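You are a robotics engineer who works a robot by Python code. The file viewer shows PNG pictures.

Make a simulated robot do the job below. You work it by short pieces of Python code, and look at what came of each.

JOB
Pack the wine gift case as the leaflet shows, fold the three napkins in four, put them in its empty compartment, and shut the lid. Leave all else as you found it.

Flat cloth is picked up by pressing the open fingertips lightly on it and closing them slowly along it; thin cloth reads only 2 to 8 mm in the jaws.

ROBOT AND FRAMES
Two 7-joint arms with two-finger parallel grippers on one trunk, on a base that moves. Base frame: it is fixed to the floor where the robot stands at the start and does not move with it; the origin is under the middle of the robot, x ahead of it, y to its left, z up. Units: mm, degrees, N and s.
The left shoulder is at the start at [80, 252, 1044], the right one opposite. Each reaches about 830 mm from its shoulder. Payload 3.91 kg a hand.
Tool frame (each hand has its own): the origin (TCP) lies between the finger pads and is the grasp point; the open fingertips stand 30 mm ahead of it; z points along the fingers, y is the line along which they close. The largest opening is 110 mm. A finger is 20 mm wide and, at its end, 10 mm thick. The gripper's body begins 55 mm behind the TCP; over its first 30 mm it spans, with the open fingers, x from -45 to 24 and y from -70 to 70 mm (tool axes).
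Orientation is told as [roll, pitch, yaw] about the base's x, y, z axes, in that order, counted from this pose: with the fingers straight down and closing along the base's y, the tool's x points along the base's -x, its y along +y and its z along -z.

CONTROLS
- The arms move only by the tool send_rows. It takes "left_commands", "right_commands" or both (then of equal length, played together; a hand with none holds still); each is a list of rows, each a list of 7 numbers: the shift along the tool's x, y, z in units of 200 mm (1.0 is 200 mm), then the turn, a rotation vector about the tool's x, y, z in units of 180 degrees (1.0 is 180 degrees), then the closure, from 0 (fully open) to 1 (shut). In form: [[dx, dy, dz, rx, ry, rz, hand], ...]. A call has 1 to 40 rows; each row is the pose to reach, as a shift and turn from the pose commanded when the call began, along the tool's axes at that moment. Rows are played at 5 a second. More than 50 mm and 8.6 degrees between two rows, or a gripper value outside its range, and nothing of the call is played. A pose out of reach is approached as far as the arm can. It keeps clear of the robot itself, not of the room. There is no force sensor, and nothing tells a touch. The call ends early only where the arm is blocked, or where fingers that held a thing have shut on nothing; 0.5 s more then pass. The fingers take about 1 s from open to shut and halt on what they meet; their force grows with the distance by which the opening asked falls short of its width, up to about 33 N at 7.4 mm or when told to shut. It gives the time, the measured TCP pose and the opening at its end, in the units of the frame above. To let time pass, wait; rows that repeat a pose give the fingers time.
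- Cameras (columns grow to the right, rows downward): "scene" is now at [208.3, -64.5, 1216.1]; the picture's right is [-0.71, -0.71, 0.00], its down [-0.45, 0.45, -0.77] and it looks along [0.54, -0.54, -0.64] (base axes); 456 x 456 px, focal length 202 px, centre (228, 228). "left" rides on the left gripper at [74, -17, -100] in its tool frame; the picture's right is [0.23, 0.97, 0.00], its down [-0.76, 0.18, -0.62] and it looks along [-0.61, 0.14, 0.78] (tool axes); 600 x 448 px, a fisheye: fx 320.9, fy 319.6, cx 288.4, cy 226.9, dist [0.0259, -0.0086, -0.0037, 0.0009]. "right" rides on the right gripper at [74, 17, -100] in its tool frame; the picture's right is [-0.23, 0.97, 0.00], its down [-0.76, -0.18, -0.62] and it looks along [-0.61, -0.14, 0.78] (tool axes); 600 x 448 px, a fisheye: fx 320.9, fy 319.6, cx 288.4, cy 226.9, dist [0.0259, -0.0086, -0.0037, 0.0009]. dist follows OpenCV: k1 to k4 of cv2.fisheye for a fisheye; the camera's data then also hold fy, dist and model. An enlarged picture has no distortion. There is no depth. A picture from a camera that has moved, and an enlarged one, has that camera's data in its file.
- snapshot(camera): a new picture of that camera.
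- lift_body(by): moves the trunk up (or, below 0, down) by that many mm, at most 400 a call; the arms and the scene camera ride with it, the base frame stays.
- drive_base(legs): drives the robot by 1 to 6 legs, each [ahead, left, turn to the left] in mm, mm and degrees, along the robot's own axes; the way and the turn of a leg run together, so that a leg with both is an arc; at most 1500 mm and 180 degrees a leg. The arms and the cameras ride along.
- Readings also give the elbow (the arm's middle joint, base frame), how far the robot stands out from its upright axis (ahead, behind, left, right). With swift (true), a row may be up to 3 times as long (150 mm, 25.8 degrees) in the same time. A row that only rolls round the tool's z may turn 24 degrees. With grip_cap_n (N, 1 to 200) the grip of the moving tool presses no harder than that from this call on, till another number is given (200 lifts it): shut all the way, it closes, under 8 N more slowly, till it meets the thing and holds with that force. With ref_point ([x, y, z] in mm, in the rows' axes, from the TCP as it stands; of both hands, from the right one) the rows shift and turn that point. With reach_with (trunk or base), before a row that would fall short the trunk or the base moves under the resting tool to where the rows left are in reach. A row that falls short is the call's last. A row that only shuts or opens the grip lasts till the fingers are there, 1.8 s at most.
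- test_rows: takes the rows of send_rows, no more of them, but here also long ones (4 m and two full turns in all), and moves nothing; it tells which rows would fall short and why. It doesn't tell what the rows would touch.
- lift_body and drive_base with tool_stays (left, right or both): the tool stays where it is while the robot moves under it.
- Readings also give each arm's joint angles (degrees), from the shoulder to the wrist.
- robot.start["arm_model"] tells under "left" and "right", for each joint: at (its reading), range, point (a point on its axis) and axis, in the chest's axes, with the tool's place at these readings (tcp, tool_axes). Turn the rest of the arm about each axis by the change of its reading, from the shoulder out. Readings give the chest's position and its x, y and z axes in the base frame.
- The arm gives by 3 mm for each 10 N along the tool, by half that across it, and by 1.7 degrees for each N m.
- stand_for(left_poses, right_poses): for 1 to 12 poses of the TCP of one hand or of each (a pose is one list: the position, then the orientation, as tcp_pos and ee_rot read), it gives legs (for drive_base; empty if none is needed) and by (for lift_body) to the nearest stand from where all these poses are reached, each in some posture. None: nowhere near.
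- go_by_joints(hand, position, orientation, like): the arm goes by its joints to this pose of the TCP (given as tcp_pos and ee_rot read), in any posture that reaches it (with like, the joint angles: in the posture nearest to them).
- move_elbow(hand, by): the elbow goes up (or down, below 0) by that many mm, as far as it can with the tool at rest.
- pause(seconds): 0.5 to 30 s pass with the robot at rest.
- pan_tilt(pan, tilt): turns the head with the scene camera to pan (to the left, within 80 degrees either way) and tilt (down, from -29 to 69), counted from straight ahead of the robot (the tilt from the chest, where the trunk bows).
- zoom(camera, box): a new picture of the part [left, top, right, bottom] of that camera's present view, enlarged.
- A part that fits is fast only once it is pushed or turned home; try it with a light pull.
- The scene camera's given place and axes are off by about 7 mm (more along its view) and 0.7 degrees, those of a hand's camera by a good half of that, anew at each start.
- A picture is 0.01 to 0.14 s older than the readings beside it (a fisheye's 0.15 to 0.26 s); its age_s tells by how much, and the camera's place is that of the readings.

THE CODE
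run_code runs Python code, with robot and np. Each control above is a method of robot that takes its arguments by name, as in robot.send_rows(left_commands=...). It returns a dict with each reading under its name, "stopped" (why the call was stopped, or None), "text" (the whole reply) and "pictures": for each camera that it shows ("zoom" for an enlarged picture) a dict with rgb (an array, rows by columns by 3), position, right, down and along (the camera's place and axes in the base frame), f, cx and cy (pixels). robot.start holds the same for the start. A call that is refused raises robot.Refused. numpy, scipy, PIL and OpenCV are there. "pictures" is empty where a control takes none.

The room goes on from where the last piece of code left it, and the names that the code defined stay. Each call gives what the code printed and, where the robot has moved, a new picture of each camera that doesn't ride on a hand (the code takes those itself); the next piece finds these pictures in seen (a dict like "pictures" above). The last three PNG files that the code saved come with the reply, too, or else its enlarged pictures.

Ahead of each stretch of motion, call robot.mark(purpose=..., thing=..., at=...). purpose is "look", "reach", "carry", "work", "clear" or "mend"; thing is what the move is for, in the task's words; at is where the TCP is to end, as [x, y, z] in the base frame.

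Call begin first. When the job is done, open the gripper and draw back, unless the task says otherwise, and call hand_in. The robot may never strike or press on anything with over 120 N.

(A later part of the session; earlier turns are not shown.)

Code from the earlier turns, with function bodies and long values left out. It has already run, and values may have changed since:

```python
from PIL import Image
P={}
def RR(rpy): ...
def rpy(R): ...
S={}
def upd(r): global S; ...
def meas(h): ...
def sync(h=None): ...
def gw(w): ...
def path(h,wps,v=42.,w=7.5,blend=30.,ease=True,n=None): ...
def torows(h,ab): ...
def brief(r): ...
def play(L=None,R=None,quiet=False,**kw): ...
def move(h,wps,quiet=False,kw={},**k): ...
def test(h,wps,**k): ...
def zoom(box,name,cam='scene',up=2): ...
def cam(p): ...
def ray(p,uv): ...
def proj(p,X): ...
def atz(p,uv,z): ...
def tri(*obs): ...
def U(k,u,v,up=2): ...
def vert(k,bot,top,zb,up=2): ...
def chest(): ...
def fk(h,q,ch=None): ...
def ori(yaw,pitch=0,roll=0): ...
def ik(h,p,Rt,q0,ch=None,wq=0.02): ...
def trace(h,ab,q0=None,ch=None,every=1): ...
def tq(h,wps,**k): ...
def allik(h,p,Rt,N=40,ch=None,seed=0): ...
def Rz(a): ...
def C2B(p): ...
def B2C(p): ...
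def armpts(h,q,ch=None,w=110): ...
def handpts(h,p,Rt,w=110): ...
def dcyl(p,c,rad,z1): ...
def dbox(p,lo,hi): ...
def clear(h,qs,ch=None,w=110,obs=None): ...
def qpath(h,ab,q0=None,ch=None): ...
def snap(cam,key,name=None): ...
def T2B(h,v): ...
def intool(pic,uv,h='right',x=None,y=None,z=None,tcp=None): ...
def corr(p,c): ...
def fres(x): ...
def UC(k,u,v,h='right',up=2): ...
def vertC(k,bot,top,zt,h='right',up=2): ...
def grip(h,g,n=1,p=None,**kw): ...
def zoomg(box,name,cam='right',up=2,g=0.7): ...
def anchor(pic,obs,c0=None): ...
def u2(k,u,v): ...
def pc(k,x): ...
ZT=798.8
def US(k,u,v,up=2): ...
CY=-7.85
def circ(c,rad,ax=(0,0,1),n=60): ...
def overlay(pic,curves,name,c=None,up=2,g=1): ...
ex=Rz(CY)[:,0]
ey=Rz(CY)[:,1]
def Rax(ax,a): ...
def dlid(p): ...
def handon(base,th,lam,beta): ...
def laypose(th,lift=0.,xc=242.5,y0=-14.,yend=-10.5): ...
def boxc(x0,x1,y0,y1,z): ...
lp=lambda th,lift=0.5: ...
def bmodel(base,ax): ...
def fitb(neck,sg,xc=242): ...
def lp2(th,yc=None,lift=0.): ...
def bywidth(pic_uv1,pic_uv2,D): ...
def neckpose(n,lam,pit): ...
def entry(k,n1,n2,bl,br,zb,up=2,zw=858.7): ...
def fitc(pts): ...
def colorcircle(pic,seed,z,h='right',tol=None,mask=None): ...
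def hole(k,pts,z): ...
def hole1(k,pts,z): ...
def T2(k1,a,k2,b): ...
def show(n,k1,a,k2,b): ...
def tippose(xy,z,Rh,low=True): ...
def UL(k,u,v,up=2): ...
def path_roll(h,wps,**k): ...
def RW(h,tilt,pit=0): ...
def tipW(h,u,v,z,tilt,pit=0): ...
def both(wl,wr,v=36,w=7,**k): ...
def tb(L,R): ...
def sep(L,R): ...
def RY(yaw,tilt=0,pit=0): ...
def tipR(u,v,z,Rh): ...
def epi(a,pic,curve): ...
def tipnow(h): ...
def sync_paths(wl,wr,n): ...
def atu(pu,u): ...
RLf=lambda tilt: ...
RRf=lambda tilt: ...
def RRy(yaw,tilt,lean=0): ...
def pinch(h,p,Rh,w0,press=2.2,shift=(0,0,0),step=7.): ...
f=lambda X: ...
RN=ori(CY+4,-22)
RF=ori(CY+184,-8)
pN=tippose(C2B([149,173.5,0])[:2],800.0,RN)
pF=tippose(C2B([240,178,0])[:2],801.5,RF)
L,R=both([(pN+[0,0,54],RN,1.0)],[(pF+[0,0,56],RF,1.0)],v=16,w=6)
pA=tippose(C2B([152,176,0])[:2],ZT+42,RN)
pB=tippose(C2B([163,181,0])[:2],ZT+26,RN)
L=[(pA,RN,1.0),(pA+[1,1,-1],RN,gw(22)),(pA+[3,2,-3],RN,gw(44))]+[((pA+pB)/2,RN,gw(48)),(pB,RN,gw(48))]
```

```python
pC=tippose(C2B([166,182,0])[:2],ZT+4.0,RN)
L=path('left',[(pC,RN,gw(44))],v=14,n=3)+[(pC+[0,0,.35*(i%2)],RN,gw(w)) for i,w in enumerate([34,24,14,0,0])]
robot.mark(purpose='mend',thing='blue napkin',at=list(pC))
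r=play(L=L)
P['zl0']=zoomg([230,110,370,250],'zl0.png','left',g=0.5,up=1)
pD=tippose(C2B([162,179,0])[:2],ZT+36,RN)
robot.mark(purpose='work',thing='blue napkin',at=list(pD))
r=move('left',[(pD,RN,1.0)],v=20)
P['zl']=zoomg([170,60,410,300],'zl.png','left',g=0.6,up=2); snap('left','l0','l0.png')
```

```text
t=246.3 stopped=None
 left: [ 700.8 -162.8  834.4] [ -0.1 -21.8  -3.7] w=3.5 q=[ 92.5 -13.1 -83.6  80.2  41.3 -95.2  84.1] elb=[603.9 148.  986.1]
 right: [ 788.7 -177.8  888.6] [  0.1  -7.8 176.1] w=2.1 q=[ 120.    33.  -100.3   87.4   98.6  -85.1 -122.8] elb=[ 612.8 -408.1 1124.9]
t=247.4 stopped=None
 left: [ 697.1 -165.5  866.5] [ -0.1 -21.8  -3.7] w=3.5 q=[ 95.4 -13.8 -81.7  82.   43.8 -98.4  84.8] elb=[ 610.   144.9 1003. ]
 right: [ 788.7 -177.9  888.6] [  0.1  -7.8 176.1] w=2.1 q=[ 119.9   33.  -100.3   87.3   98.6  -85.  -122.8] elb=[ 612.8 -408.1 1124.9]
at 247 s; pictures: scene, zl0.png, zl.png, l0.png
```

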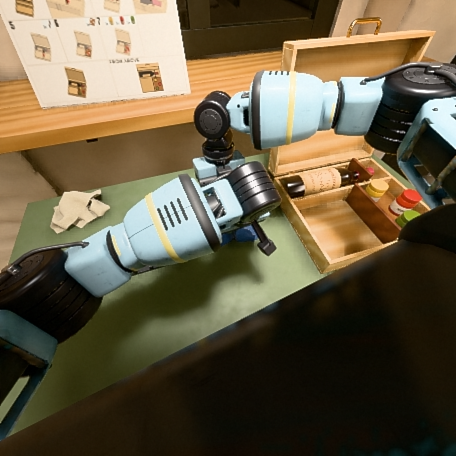

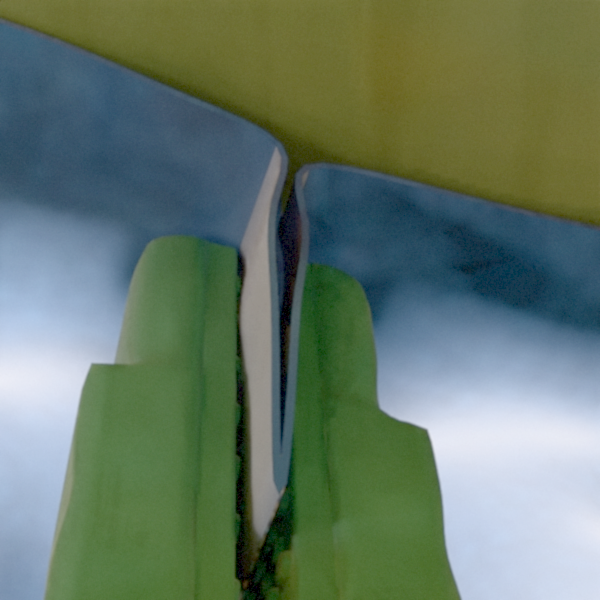

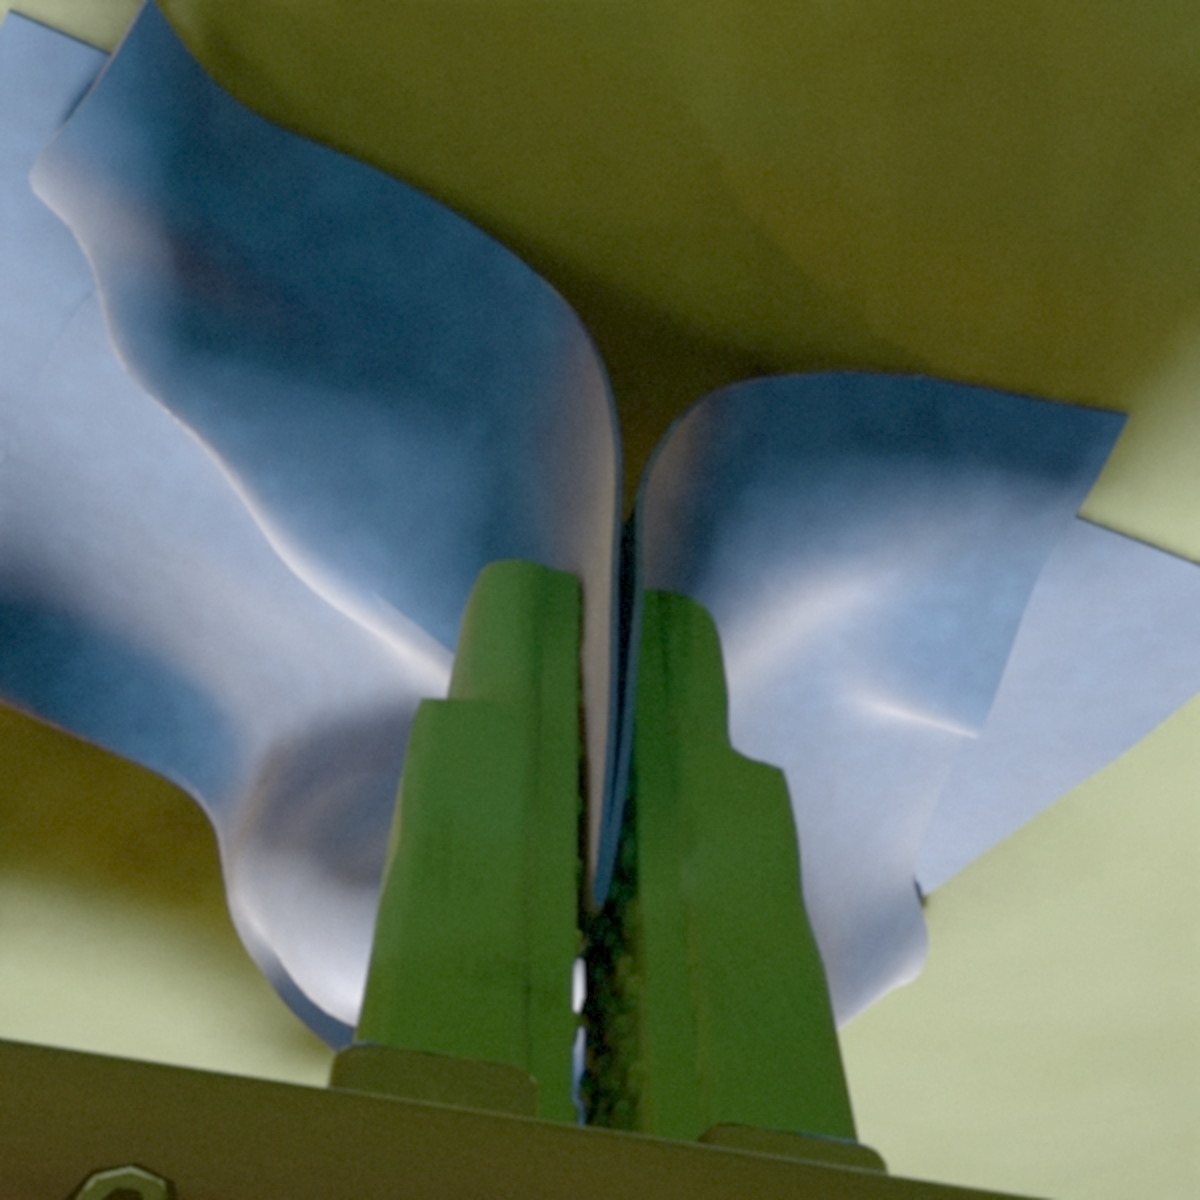

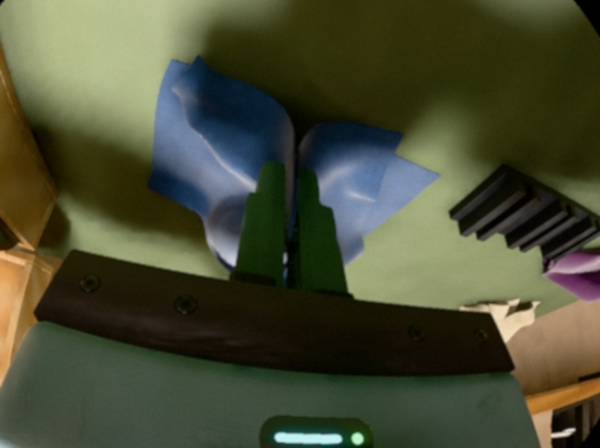

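```python
wl=[(*tipR(158,178,80,RN),1.0),(*tipR(156,176,138,RN),1.0)]; wr=[(*tipR(240,178,94,RF),1.0),(*tipR(240,178,150,RF),1.0)]
print(tipnow('left'),tipnow('right'))
L,R=sync_paths(wl,wr,8); t=tb(L,R); print(sep(L,R),t)
if 'every row' in t:
    robot.mark(purpose='work',thing='blue napkin',at=list(L[-1][0]))
    r=play(L=L,R=R)
    P['zl']=zoomg([170,60,410,300],'zl.png','left',g=0.6,up=1); P['zr']=zoomg([160,60,400,300],'zr.png','right',g=0.6,up=1); P['z0']=zoom([150,130,320,300],'z0.png')
```

```text
[162.  179.   39.7] [240.  178.   60.1]
[81. 82. 83. 83. 84. 84. 85. 85.] every row is in reach
t=249.6 stopped=None
 left: [ 690.4 -167.5  964.8] [  0.1 -21.7  -3.6] w=3.5 q=[113.4 -14.2 -82.   84.3  62.4 -99.6  90.6] elb=[ 631.   142.  1098.1]
 right: [ 788.6 -177.9  978.6] [  0.   -7.9 176. ] w=2.1 q=[ 128.4   33.3  -97.2   87.4  105.2  -93.1 -122.4] elb=[ 608.1 -409.  1169. ]
at 250 s; pictures: scene, zl.png, zr.png, z0.png
```

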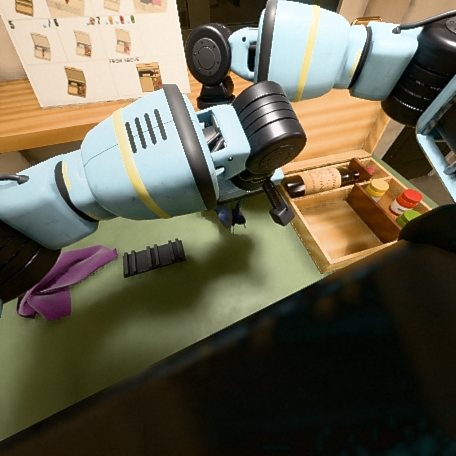

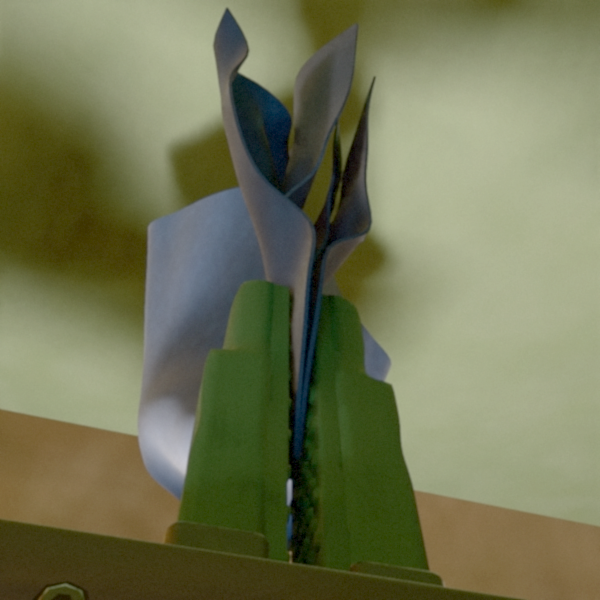

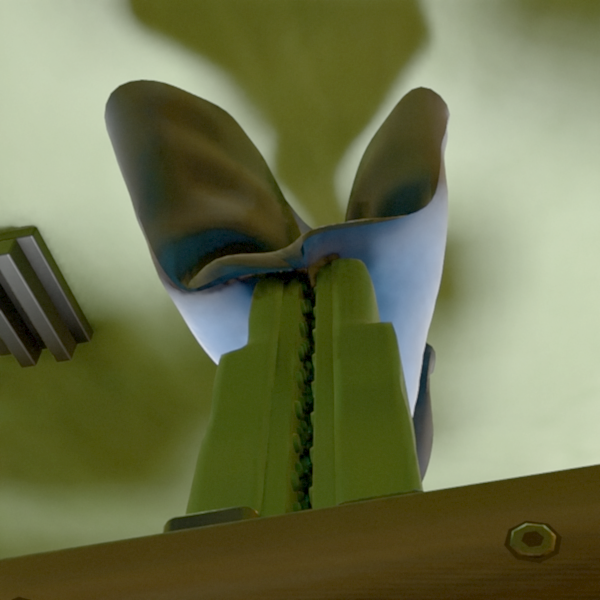

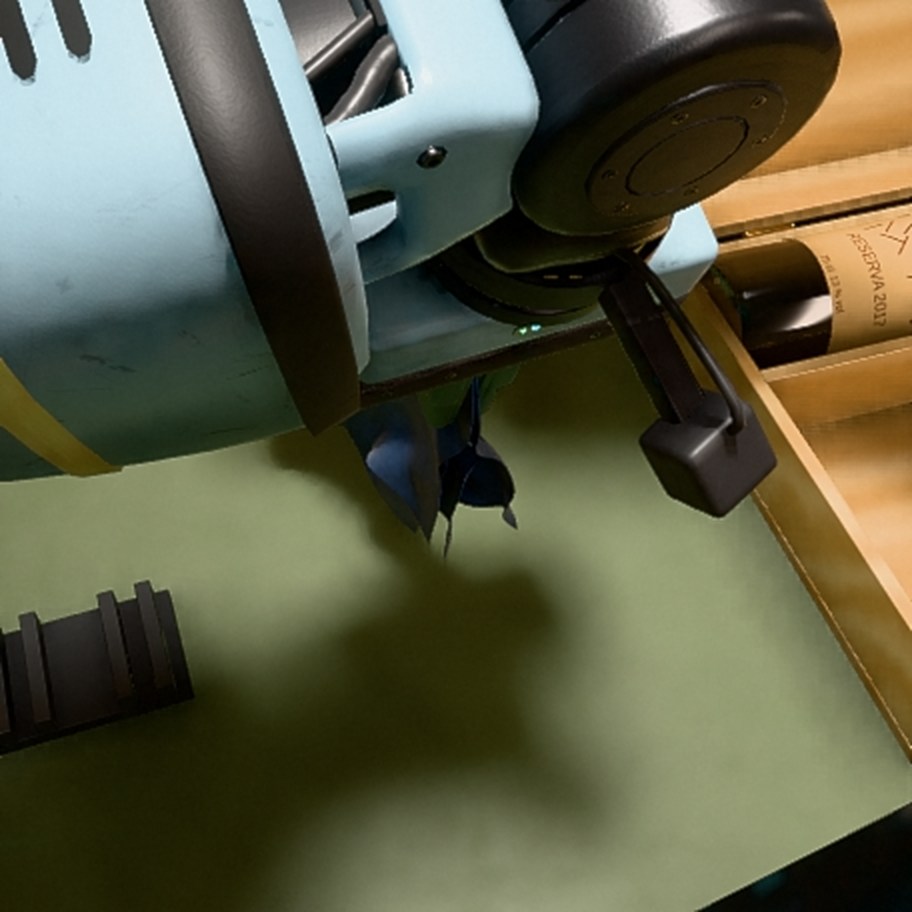

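```python
P['z1']=zoom([208,198,256,246],'z1.png')
P['zl1']=zoomg([240,55,340,155],'zl1.png','left',g=0.6,up=2)
```

```text
at 250 s; pictures: z1.png, zl1.png
```

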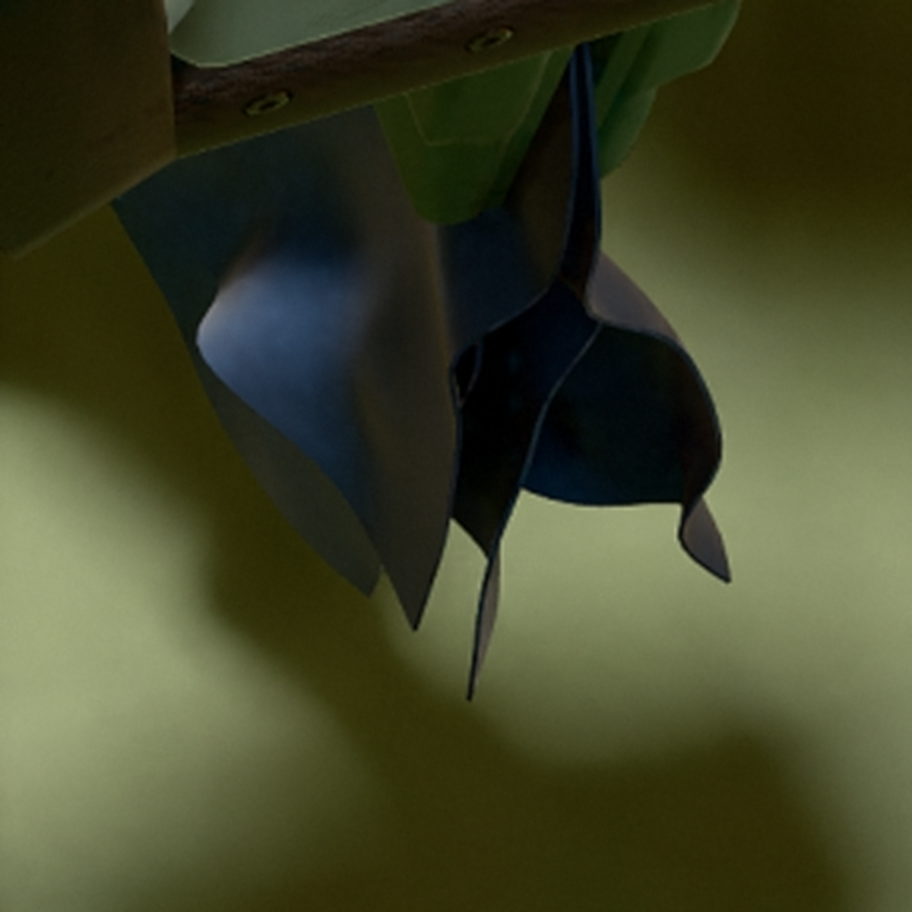

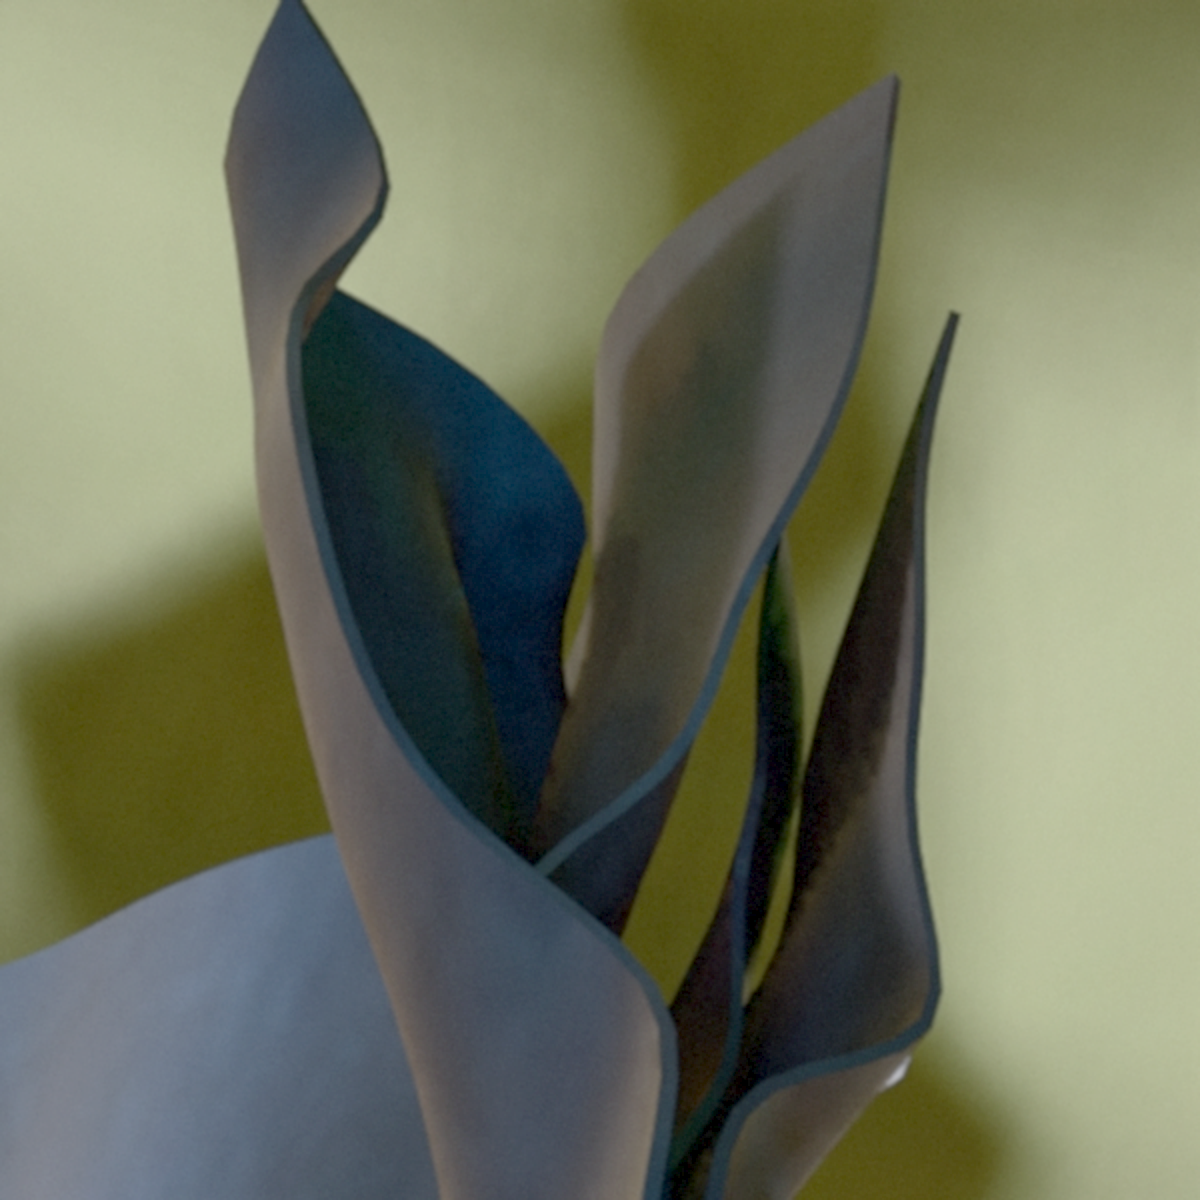

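```python
for nm,a,b in [('outerR',UL('zl',227,9,up=1),US('z1',729,582)),('innerR',UL('zl1',895,76),US('z1',469,700)),('outerL',UL('zl1',955,314),US('z1',416,630)),('innerL',UL('zl1',783,530),US('z1',370,597))]:
    X,e=tri(a,b); print(nm,B2C(X).round(),e.round(1))
for uv in [(135,82),(425,90)]:
    o,d=ray(*UC('zr',*uv,up=1)); oc=B2C(o); dc=B2C(o+d)-oc; print([(oc+dc*(z-oc[2])/dc[2]).round() for z in (35,45)])
```

```text
outerR [135. 149.  70.] [1.2 1.2]
innerR [137. 182.  54.] [1.4 1.4]
outerL [143. 188.  65.] [1.5 1.5]
innerL [168. 187.  44.] [2.6 2.6]
[array([255., 234.,  35.]), array([258., 231.,  45.])]
[array([237., 140.,  35.]), array([241., 141.,  45.])]
at 250 s; pictures: none, as the robot has not moved
```

```python
def pairW(uc,vc,z,tilt,dz=0,dv=0,s=84,ln=22,lf=8,yaw=0):
    # near (left) and far (right) hand; tilt>0: bodies lean toward -v (fingers point to +v)
    Rl=Rax(ex,tilt)@ori(CY+yaw,-ln); Rr=Rax(ex,tilt)@ori(CY+180+yaw,-lf)
    return (*tipR(uc-s/2,vc+dv,z-dz,Rl),1.0),(*tipR(uc+s/2,vc,z,Rr),1.0)
print(pairW(100,0,0,15)[0][1][:,2].round(2))
Wp=[pairW(150,100,140,0,dz=16,yaw=2),pairW(106,30,118,0,dz=20),pairW(104,-40,92,5,dz=14,dv=12),pairW(104,-100,58,12,dz=6,dv=20),pairW(104,-146,26,16,dz=0,dv=24)]
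for sh in [(0,-120),(0,-160),(-40,-160),(-40,-200),(-70,-200)]:
    d=np.array([*sh,0.])
    L,R=sync_paths([(a[0]-d,a[1],a[2]) for a,b in Wp],[(b[0]-d,b[1],b[2]) for a,b in Wp],16)
    print(sh,tb(L,R)[:420])
Image.fromarray(robot.start['pictures']['scene']['rgb']).resize((912,912)).save('st.png')
```

```text
[ 0.4  0.2 -0.9]
(0, -120) left hand would fall short: row 6, 7, 8, 9, 10, 11, 12, 13, 14, 15, 16 (row 6: the arm would meet the robot's body; short by 7.0 mm and 0.0 degrees; no clear posture reaches the last pose from here; it does with the base -212.0 mm ahead and -212.0 to the left; with reach_with the robot looks for a place from which the rows are in reach)
(0, -160) left hand would fall short: row 8, 9, 10, 11, 12, 13, 14, 15, 16 (row 8: the arm would meet the robot's body; short by 16.0 mm and 1.0 degrees; no clear posture reaches the last pose from here; it does with the base 0.0 mm ahead and -200.0 to the left; with reach_with the robot looks for a place from which the rows are in reach)
(-40, -160) left hand would fall short: row 9, 10, 11, 12, 13, 14, 15, 16 (row 9: the arm would meet the robot's body; short by 24.0 mm and 2.0 degrees; no clear posture reaches the last pose from here; it does with the base 0.0 mm ahead and -200.0 to the left; with reach_with the robot looks for a place from which the rows are in reach)
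(-40, -200) left hand would fall short: row 10, 11, 12, 13, 14, 15, 16 (row 10: the arm would meet the robot's body; short by 11.0 mm and 1.0 degrees; no clear posture reaches the last pose from here; it does with the base -141.0 mm ahead and -141.0 to the left; with reach_with the robot looks for a place from which the rows are in reach)
(-70, -200) left hand would fall short: row 10, 11, 12, 13, 14, 15, 16 (row 10: the arm would meet the robot's body; short by 5.0 mm and 1.0 degrees; no clear posture reaches the last pose from here; it does with the base -141.0 mm ahead and -141.0 to the left; with reach_with the robot looks for a place from which the rows are in reach)
at 250 s; pictures: scene, st.png
```

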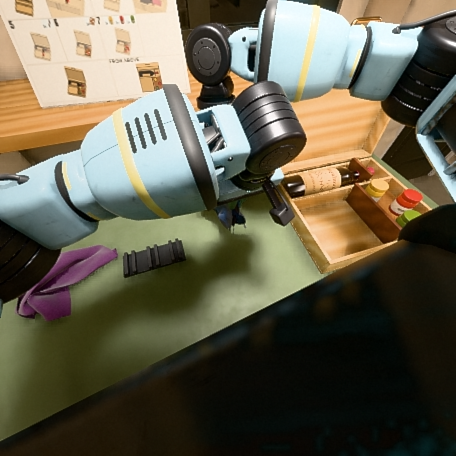

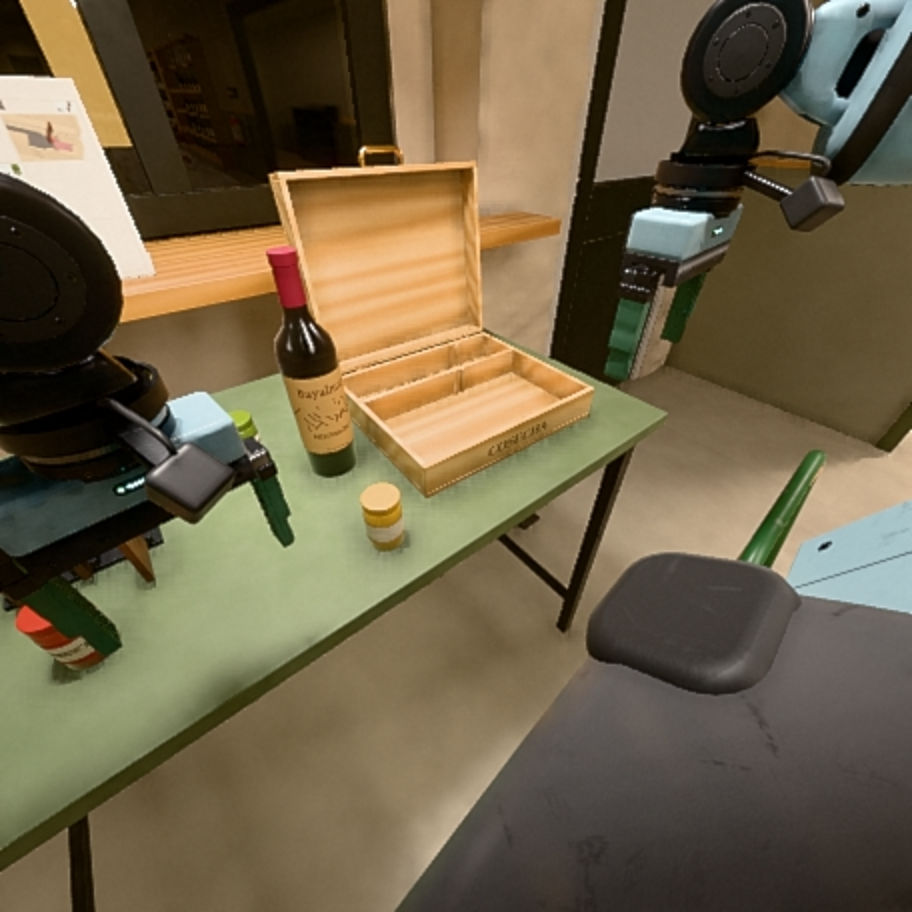

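```python
def pairG(uc,vc,z,phi,tilt=0,dz=0,du=0,s=84,ln=22,lf=8):
    # phi: yaw of the pair (0: left near/right far; -90: side by side). tilt>0: bodies lean toward the robot
    Rl=Rax(ey,-tilt)@ori(CY+phi,-ln); Rr=Rax(ey,-tilt)@ori(CY+180+phi,-lf)
    d=np.array([np.cos(np.radians(phi)),np.sin(np.radians(phi))])*s/2
    return (*tipR(uc-d[0]+du,vc-d[1],z-dz,Rl),1.0),(*tipR(uc+d[0],vc+d[1],z,Rr),1.0)
def testW(Wp,sh,n=20):
    d=np.array([*sh,0.])
    L,R=sync_paths([(a[0]-d,a[1],a[2]) for a,b in Wp],[(b[0]-d,b[1],b[2]) for a,b in Wp],n)
    print(sh,tb(L,R)[:330]); return L,R
V1=[pairG(120,110,150,-35,dz=16),pairG(20,10,150,-70,dz=20),pairG(-30,-95,130,-90,dz=20),pairG(30,-98,95,-90,-5,dz=14,du=-10),pairG(95,-98,60,-90,-10,dz=6,du=-20),pairG(148,-98,26,-90,-15,du=-24)]
V2=[pairG(190,110,175,-30,dz=16),pairG(190,10,195,-65,dz=20),pairG(195,-95,150,-90,12,dz=20),pairG(160,-98,100,-90,12,dz=14,du=10),pairG(105,-98,58,-90,14,dz=6,du=20),pairG(52,-98,26,-90,16,du=24)]
for sh in [(0,0),(0,-80),(0,-160),(-50,-160),(0,-240)]:
    print('V1',end=' '); testW(V1,sh,24); print('V2',end=' '); testW(V2,sh,24)
```

```text
V1 (0, 0) left hand would fall short: row 7, 8, 9, 10, 11, 12, 13, 14, 15, 16, 17, 18, 19, 20, 21, 22, 23, 24 (row 7: the arm would meet the robot's body; short by 21.0 mm and 6.0 degrees; no clear posture reaches the last pose from here; it does with the base 0.0 mm ahead and -200.0 to the left; with reach_with the robot looks for a plac
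V2 (0, 0) left hand would fall short: row 6, 7, 8, 9, 10, 11, 12, 13, 14, 15, 16, 17, 18, 19, 20, 21, 22, 23, 24 (row 6: the arm would meet the robot's body; short by 15.0 mm and 7.0 degrees; no clear posture reaches the last pose from here; it does with the base -141.0 mm ahead and -141.0 to the left; with reach_with the robot looks for 
V1 (0, -80) left hand would fall short: row 10, 11, 12, 13, 14, 15, 16, 17, 18, 19, 20, 21, 22, 23, 24 (row 10: the arm would meet the robot's body; short by 20.0 mm and 3.0 degrees; no clear posture reaches the last pose from here; it does with the base 0.0 mm ahead and -100.0 to the left; it does with the tool turned by [-21.0, -17.0, 13.
V2 (0, -80) left hand would fall short: row 10, 11, 12, 13, 14, 15, 16, 17, 18, 19, 20, 21, 22, 23, 24 (row 10: the arm would meet the robot's body; short by 38.0 mm and 7.0 degrees; no clear posture reaches the last pose from here; it does with the base -71.0 mm ahead and -71.0 to the left; it does with the tool turned by [-14.0, 2.0, -4.0
V1 (0, -160) left hand would fall short: row 13, 14, 15, 16 (row 13: the arm would meet the other arm; short by 6.0 mm and 1.0 degrees; another posture of the arm reaches the last pose; with reach_with the robot looks for a place from which the rows are in reach)
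right hand would fall short: row 8, 9, 10, 11, 12, 13, 14, 15, 16 (row 8: joint
V2 (0, -160) right hand would fall short: row 20, 21, 22, 23, 24 (row 20: joint 4 at its end (1 is at the shoulder); short by 14.0 mm and 1.0 degrees; the last pose is in reach with the trunk moved by 100.0 mm; with reach_with the robot looks for a place from which the rows are in reach)
V1 (-50, -160) left hand would fall short: row 24 (row 24: the arm would meet the robot's body; short by 8.0 mm and 1.0 degrees; no clear posture reaches the last pose from here; it does with the base 100.0 mm ahead and 0.0 to the left; it does with the tool turned by [0.0, -14.0, 5.0] degrees about the base axes; with reach_with the robot loo
V2 (-50, -160) right hand would fall short: row 24 (row 24: joint 4 at its end (1 is at the shoulder); short by 5.0 mm and 0.0 degrees; the last pose is in reach with the trunk moved by 50.0 mm; with reach_with the robot looks for a place from which the rows are in reach)
V1 (0, -240) left hand would fall short: row 14, 15, 16 (row 14: the arm would meet the other arm; short by 18.0 mm and 1.0 degrees; another posture of the arm reaches the last pose; with reach_with the robot looks for a place from which the rows are in reach)
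right hand would fall short: row 9, 10, 11, 12, 13, 14, 15, 16 (row 9: joint 4 at 
V2 (0, -240) right hand would fall short: row 19, 20, 21, 22, 23, 24 (row 19: joint 4 at its end (1 is at the shoulder); short by 15.0 mm and 1.0 degrees; the last pose is in reach with the trunk moved by 100.0 mm; with reach_with the robot looks for a place from which the rows are in reach)
at 250 s; pictures: scene
```

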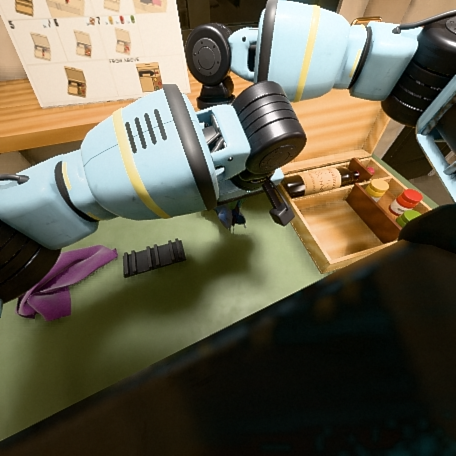

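```python
c=[]
for k,p in P.items():
    try:
        X=np.array([156,-808,450.]); d=X-np.array(p['position']); z=d@np.array(p['along'])/np.linalg.norm(d)
        uv=proj(p,X); h,w=p['rgb'].shape[:2]
        if z>0.2 and 0<uv[0]<w and 0<uv[1]<h: c.append(k); print(k,np.round(uv),np.round(p['position']),p['rgb'].shape)
    except Exception as e: pass
ims=[Image.fromarray(P[k]['rgb']).resize((450,int(450*P[k]['rgb'].shape[0]/P[k]['rgb'].shape[1]))) for k in c[:9]]
if ims:
    M=Image.new('RGB',(1350,450*((len(ims)+2)//3)))
    for i,im in enumerate(ims): M.paste(im,(450*(i%3),450*(i//3)))
    M.save('m.png')
```

```text
R0 [122.  12.] [ 274. -461. 1150.] (448, 600, 3)
s3 [419. 281.] [ 213.  -33. 1196.] (456, 456, 3)
s4 [441. 326.] [ 371.  -32. 1275.] (456, 456, 3)
R9 [557.  45.] [ 876. -319.  976.] (448, 600, 3)
R11 [138. 177.] [ 620. -481.  979.] (448, 600, 3)
h32 [157. 348.] [ 620. -481.  979.] (600, 600, 3)
h33 [156. 352.] [ 618. -480.  964.] (600, 600, 3)
h34 [150. 364.] [ 618. -480.  920.] (600, 600, 3)
g21 [243. 490.] [820.  31. 996.] (600, 600, 3)
g25 [ 91. 409.] [ 614.   65. 1160.] (600, 600, 3)
g26 [505. 466.] [ 953. -256.  950.] (600, 600, 3)
r0 [548. 212.] [ 875. -200.  977.] (448, 600, 3)
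at 250 s; pictures: m.png
```

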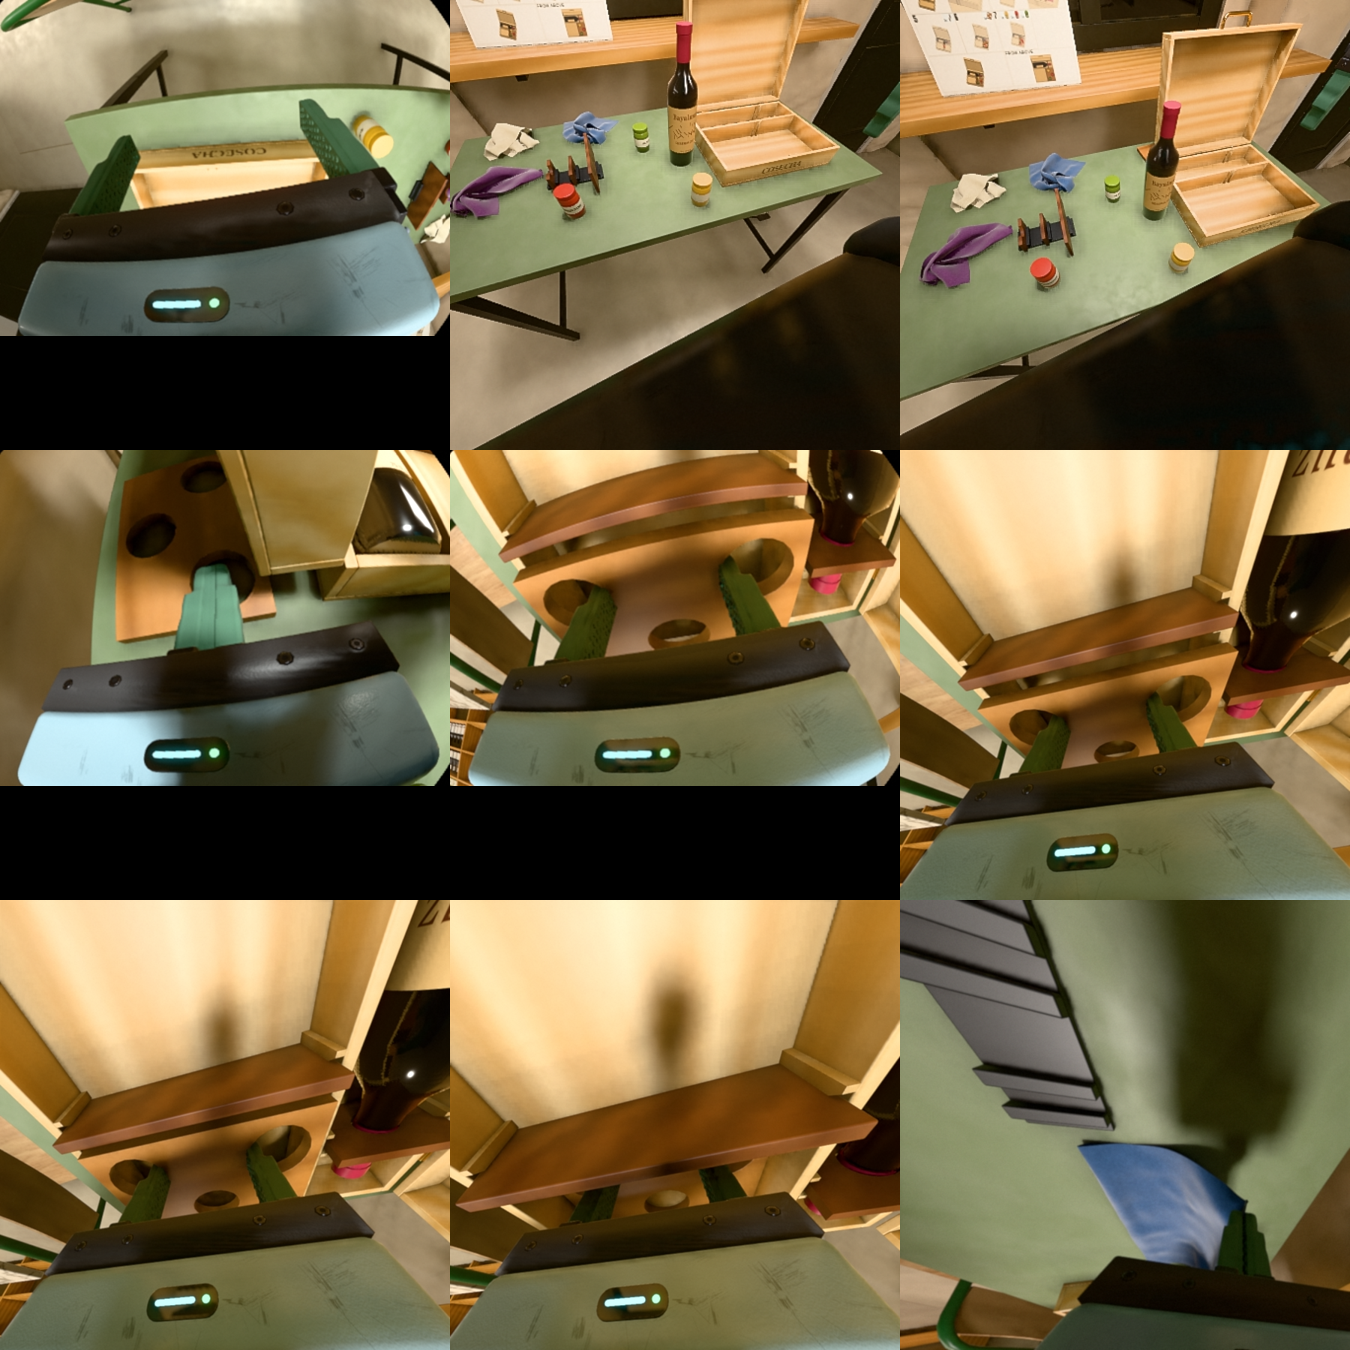

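```python
Image.fromarray(P['R0']['rgb'][:200,:300]).resize((1200,800),Image.LANCZOS).save('a.png')
Image.fromarray(P['g25']['rgb']).resize((900,900),Image.LANCZOS).save('b.png')
p=snap('right','r0'); Image.fromarray(p['rgb']).resize((1200,896),Image.LANCZOS).save('c.png')
```

```text
at 250 s; pictures: a.png, b.png, c.png
```

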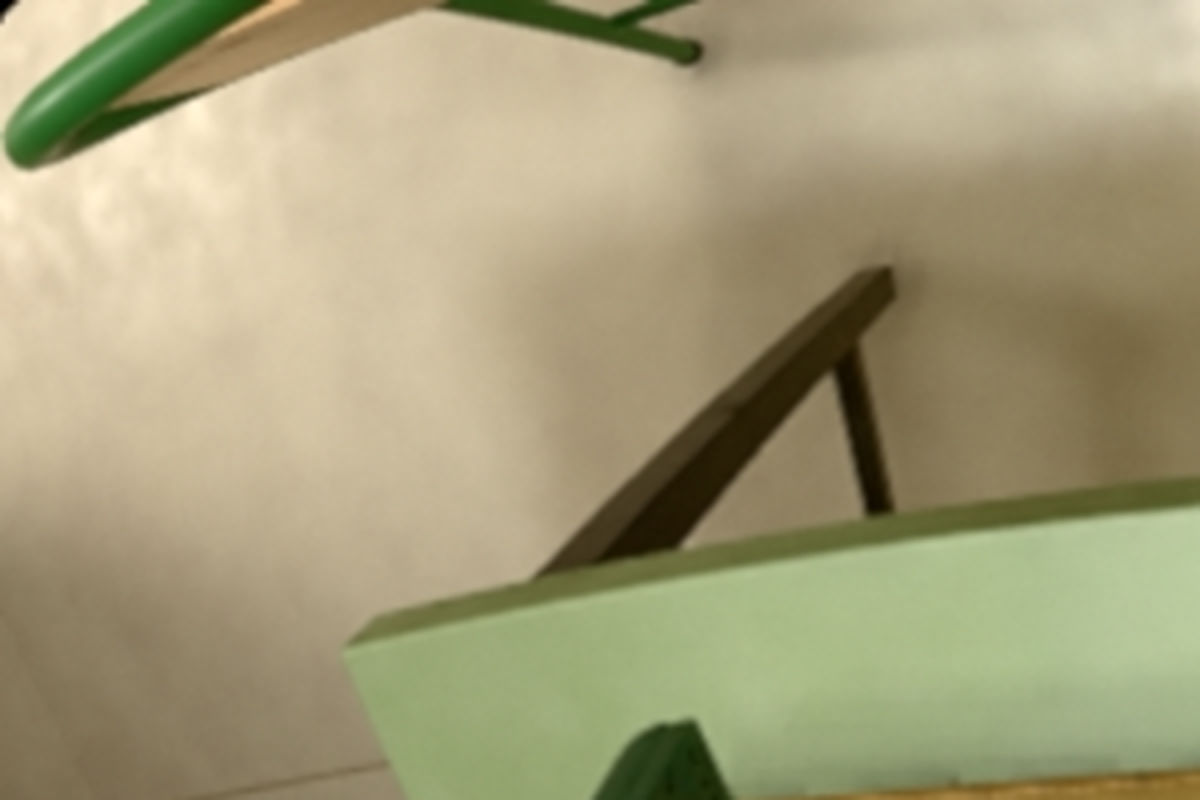

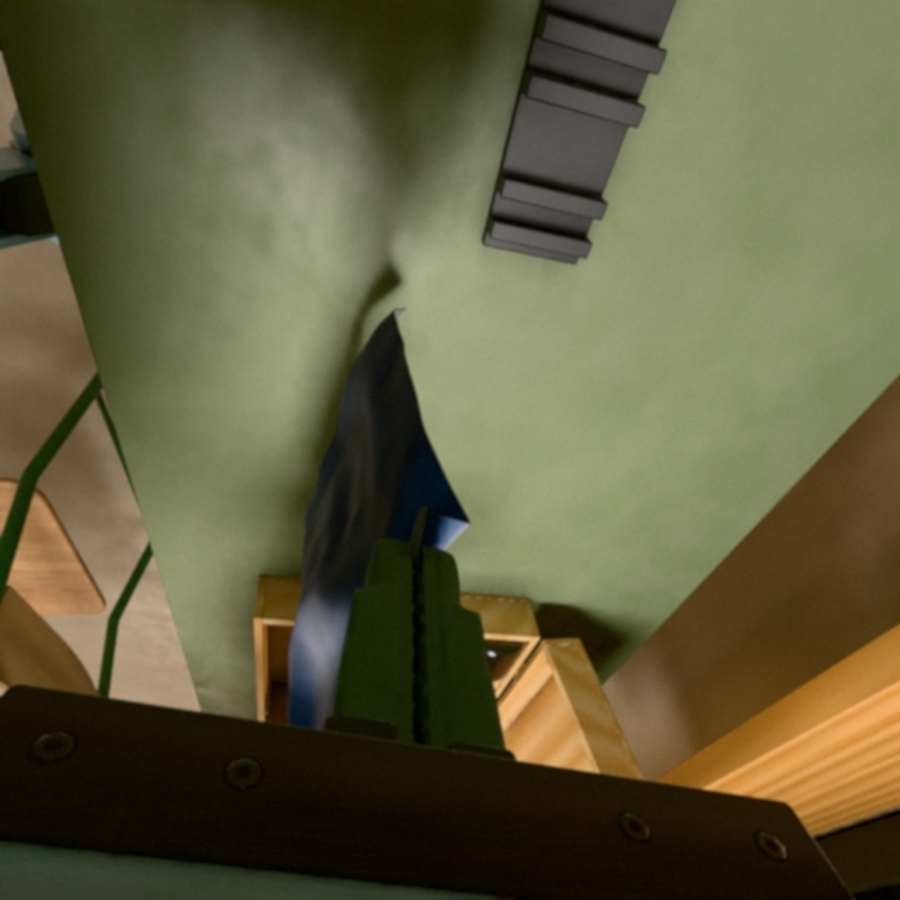

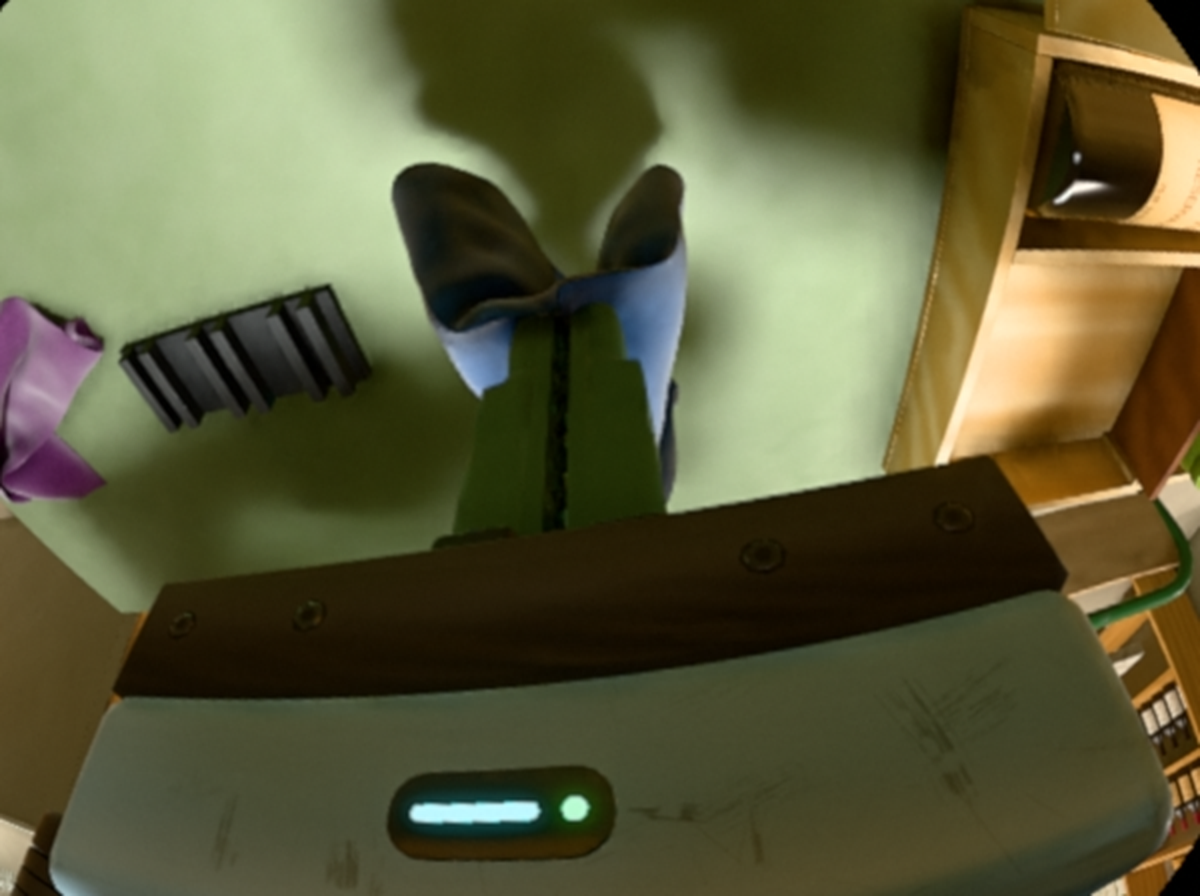

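```python
st=robot.start['pictures']['scene']
print('foot',atz(P['R0'],(690/4,50/4),0).round())
print('top corner',tri((P['R0'],(22/4,148/4)),(st,(815/2,458/2)),(P['r0'],(1186/2,575/2))))
for uv in [(100,378),(25,480),(2,590),(150,548),(115,620),(103,690)]:
    print(uv,[atz(P['g25'],(uv[0]/1.5,uv[1]/1.5),z).round() for z in (0,150,450,700)])
for uv in [(1100,622),(1186,575)]:
    print(uv,[atz(P['r0'],(uv[0]/2,uv[1]/2),z).round() for z in (780,820,860)])
for uv in [(815,458),(755,560)]:
    print(uv,[atz(st,(uv[0]/2,uv[1]/2),z).round() for z in (780,820,860)])
for uv in [(22,148),(220,5),(450,2),(690,3)]:
    print(uv,[atz(P['R0'],(uv[0]/4,uv[1]/4),z).round() for z in (100,450,820,860)])
```

```text
foot [ 160. -852.    0.]
top corner (array([ 156.5, -798.5,  813.9]), array([2.9, 4. , 2.7]))
(100, 378) [array([  71., -549.,    0.]), array([ 141., -470.,  150.]), array([ 281., -311.,  450.]), array([ 399., -178.,  700.])]
(25, 480) [array([-217., -819.,    0.]), array([-109., -705.,  150.]), array([ 105., -476.,  450.]), array([ 285., -285.,  700.])]
(2, 590) [array([ -495., -1238.,     0.]), array([ -352., -1070.,   150.]), array([ -65., -733.,  450.]), array([ 174., -451.,  700.])]
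(150, 548) [array([    9., -1057.,     0.]), array([  87., -911.,  150.]), array([ 244., -621.,  450.]), array([ 374., -379.,  700.])]
(115, 620) [array([ -219., -1399.,     0.]), array([ -111., -1210.,   150.]), array([ 104., -831.,  450.]), array([ 284., -515.,  700.])]
(103, 690) [array([ -443., -1870.,     0.]), array([ -306., -1619.,   150.]), array([  -33., -1119.,   450.]), array([ 195., -702.,  700.])]
(1100, 622) [array([   1., -734.,  780.]), array([ 123., -660.,  820.]), array([ 244., -586.,  860.])]
(1186, 575) [array([  52., -886.,  780.]), array([ 166., -791.,  820.]), array([ 281., -695.,  860.])]
(815, 458) [array([ 150., -853.,  780.]), array([ 155., -781.,  820.]), array([ 161., -708.,  860.])]
(755, 560) [array([ 158., -557.,  780.]), array([ 163., -512.,  820.]), array([ 168., -467.,  860.])]
(22, 148) [array([  -84., -1518.,   100.]), array([   35., -1166.,   450.]), array([ 161., -794.,  820.]), array([ 175., -753.,  860.])]
(220, 5) [array([  -74., -1221.,   100.]), array([  42., -968.,  450.]), array([ 164., -700.,  820.]), array([ 178., -671.,  860.])]
(450, 2) [array([   43., -1002.,   100.]), array([ 120., -822.,  450.]), array([ 201., -631.,  820.]), array([ 210., -611.,  860.])]
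(690, 3) [array([ 133., -806.,  100.]), array([ 180., -691.,  450.]), array([ 229., -570.,  820.]), array([ 235., -557.,  860.])]
at 250 s; pictures: none, as the robot has not moved
```

```python
def basepose(): 
    return np.array(S['robot x, y, heading'],float)
print(basepose())
def rel(wp,B):
    # world waypoint as it would be for the robot at its present stand, if the robot stood at B
    b=basepose(); Rd=Rz(b[2]-B[2]); return (np.array([b[0],b[1],0])+Rd@(wp[0]-np.array([B[0],B[1],0])),Rd@wp[1],wp[2])
def testB(Wp,B,n=20,m=260):
    L,R=sync_paths([rel(a,B) for a,b in Wp],[rel(b,B) for a,b in Wp],n)
    t=tb(L,R); print(B,' | '.join(x[:m] for x in t.split('\n'))); return L,R
V3=[pairW(104,50,135,0,dz=20),pairW(104,-40,92,5,dz=14,dv=12),pairW(104,-100,58,10,dz=6,dv=20),pairW(104,-146,26,12,dz=0,dv=24)]
for B in [(249,-80,-20),(220,-80,-25),(200,-80,-30),(180,-60,-35),(200,-40,-40),(170,-80,-40),(230,-60,-45)]:
    print('V3',end=' '); testB(V3,B,20)
for B in [(249,-80,-15),(220,-80,-20),(220,-60,-25),(200,-60,-30),(220,0,-30)]:
    print('V1',end=' '); testB(V1[1:],B,24); print('V2',end=' '); testB(V2[1:],B,24)
```

```text
[249.6  -0.3   0.3]
V3 (249, -80, -20) left hand would fall short: row 10, 11, 12, 13, 14, 15, 16, 17, 18, 19, 20 (row 10: the arm would meet the robot's body; short by 9.0 mm and 1.0 degrees; no clear posture reaches the last pose from here; it does with the base 0.0 mm ahead and -200.0 to the lef
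V3 (220, -80, -25) left hand would fall short: row 13, 14, 15, 16, 17, 18, 19, 20 (row 13: the arm would meet the robot's body; short by 11.0 mm and 1.0 degrees; no clear posture reaches the last pose from here; it does with the base 0.0 mm ahead and -100.0 to the left; it does 
V3 (200, -80, -30) left hand would fall short: row 17, 18, 19, 20 (row 17: the arm would meet the robot's body; short by 11.0 mm and 0.0 degrees; no clear posture reaches the last pose from here; it does with the base 0.0 mm ahead and -100.0 to the left; it does with the tool tu
V3 (180, -60, -35) left hand would fall short: row 14, 15, 16, 17, 18, 19, 20 (row 14: the arm would meet the other arm; short by 5.0 mm and 0.0 degrees; no clear posture reaches the last pose from here; it does with the base 100.0 mm ahead and 0.0 to the left; it does with the  | right hand would fall short: row 18, 19, 20 (row 18: joint 7 at its end (1 is at the shoulder); short by 12.0 mm and 0.0 degrees; the last pose is in reach with the trunk moved by -50.0 mm; with reach_with the robot looks for a place from which the rows are in
V3 (200, -40, -40) left hand would fall short: row 12, 13, 14, 15, 16, 17, 18, 19, 20 (row 12: the arm would meet the other arm; short by 10.0 mm and 1.0 degrees; no clear posture reaches the last pose from here; it does with the base 100.0 mm ahead and 0.0 to the left; it does  | right hand would fall short: row 5, 6, 15, 16, 17, 18, 19, 20 (row 5: the arm would meet the robot's body; short by 12.0 mm and 4.0 degrees; the last pose is in reach with the trunk moved by -100.0 mm; with reach_with the robot looks for a place from which the
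V3 (170, -80, -40) left hand would fall short: row 9, 10 (row 9: the arm would meet the other arm; short by 4.0 mm and 0.0 degrees; the last pose is in reach with the trunk moved by 50.0 mm; with reach_with the robot looks for a place from which the rows are in reach) | right hand would fall short: row 4, 5, 6, 7, 8, 9, 10, 11, 12, 14, 15, 16, 17, 18, 19, 20 (row 4: the arm would meet the robot's body; short by 34.0 mm and 4.0 degrees; the last pose is in reach with the trunk moved by -200.0 mm; with reach_with the robot look
V3 (230, -60, -45) left hand would fall short: row 14, 15, 16, 17, 18 (row 14: the arm would meet the other arm; short by 5.0 mm and 0.0 degrees; another posture of the arm reaches the last pose; with reach_with the robot looks for a place from which the rows are in reach) | right hand would fall short: row 5, 6, 7, 17, 18, 19, 20 (row 5: the arm would meet the robot's body; short by 29.0 mm and 9.0 degrees; the last pose is in reach with the trunk moved by -100.0 mm; with reach_with the robot looks for a place from which the rows
V1 (249, -80, -15) every row is in reach
V2 (249, -80, -15) every row is in reach
V1 (220, -80, -20) every row is in reach
V2 (220, -80, -20) every row is in reach
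V1 (220, -60, -25) every row is in reach
V2 (220, -60, -25) every row is in reach
V1 (200, -60, -30) every row is in reach
V2 (200, -60, -30) every row is in reach
V1 (220, 0, -30) every row is in reach
V2 (220, 0, -30) every row is in reach
at 250 s; pictures: scene
```

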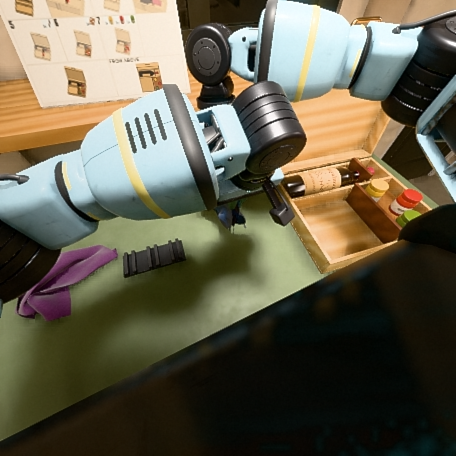

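```python
B1=(249.6,-0.3,-30)
pre=pairG(-40,-99,192,-90,dz=22)
mid=pairG(170,150,178,-28,dz=17)
drag=[pairG(-55,-99,128,-90,dz=22),pairG(-10,-99,105,-90,dz=18,du=-4),pairG(35,-99,88,-90,-2,dz=10,du=-14),pairG(75,-99,52,-90,-4,dz=4,du=-22),pairG(108,-99,32,-90,-5,du=-24),pairG(138,-99,22,-90,-5,du=-24)]
testB([pre]+drag,B1,30,400)
L,R=sync_paths([mid[0],rel(pre[0],B1)],[mid[1],rel(pre[1],B1)],11); print(sep(L,R),tb(L,R))
print(B2C(L[-1][0]),B2C(R[-1][0]))
clear('right',qpath('right',R),w=5); clear('left',qpath('left',L),w=5)
```

```text
(249.6, -0.3, -30) every row is in reach
[85. 84. 84. 84. 85. 87. 88. 87. 87. 87. 87.] every row is in reach
[ 87.1 137.2 197.8] [137.3  51.3 221.7]
{'lid': (40, 'cam', 5), 'case': (138, 'finger', 10), 'table': (151, 'finger', 0)}
{'lid': (185, 'body', 0), 'case': (162, 'finger', 10), 'table': (138, 'finger', 0)}
at 250 s; pictures: scene
```

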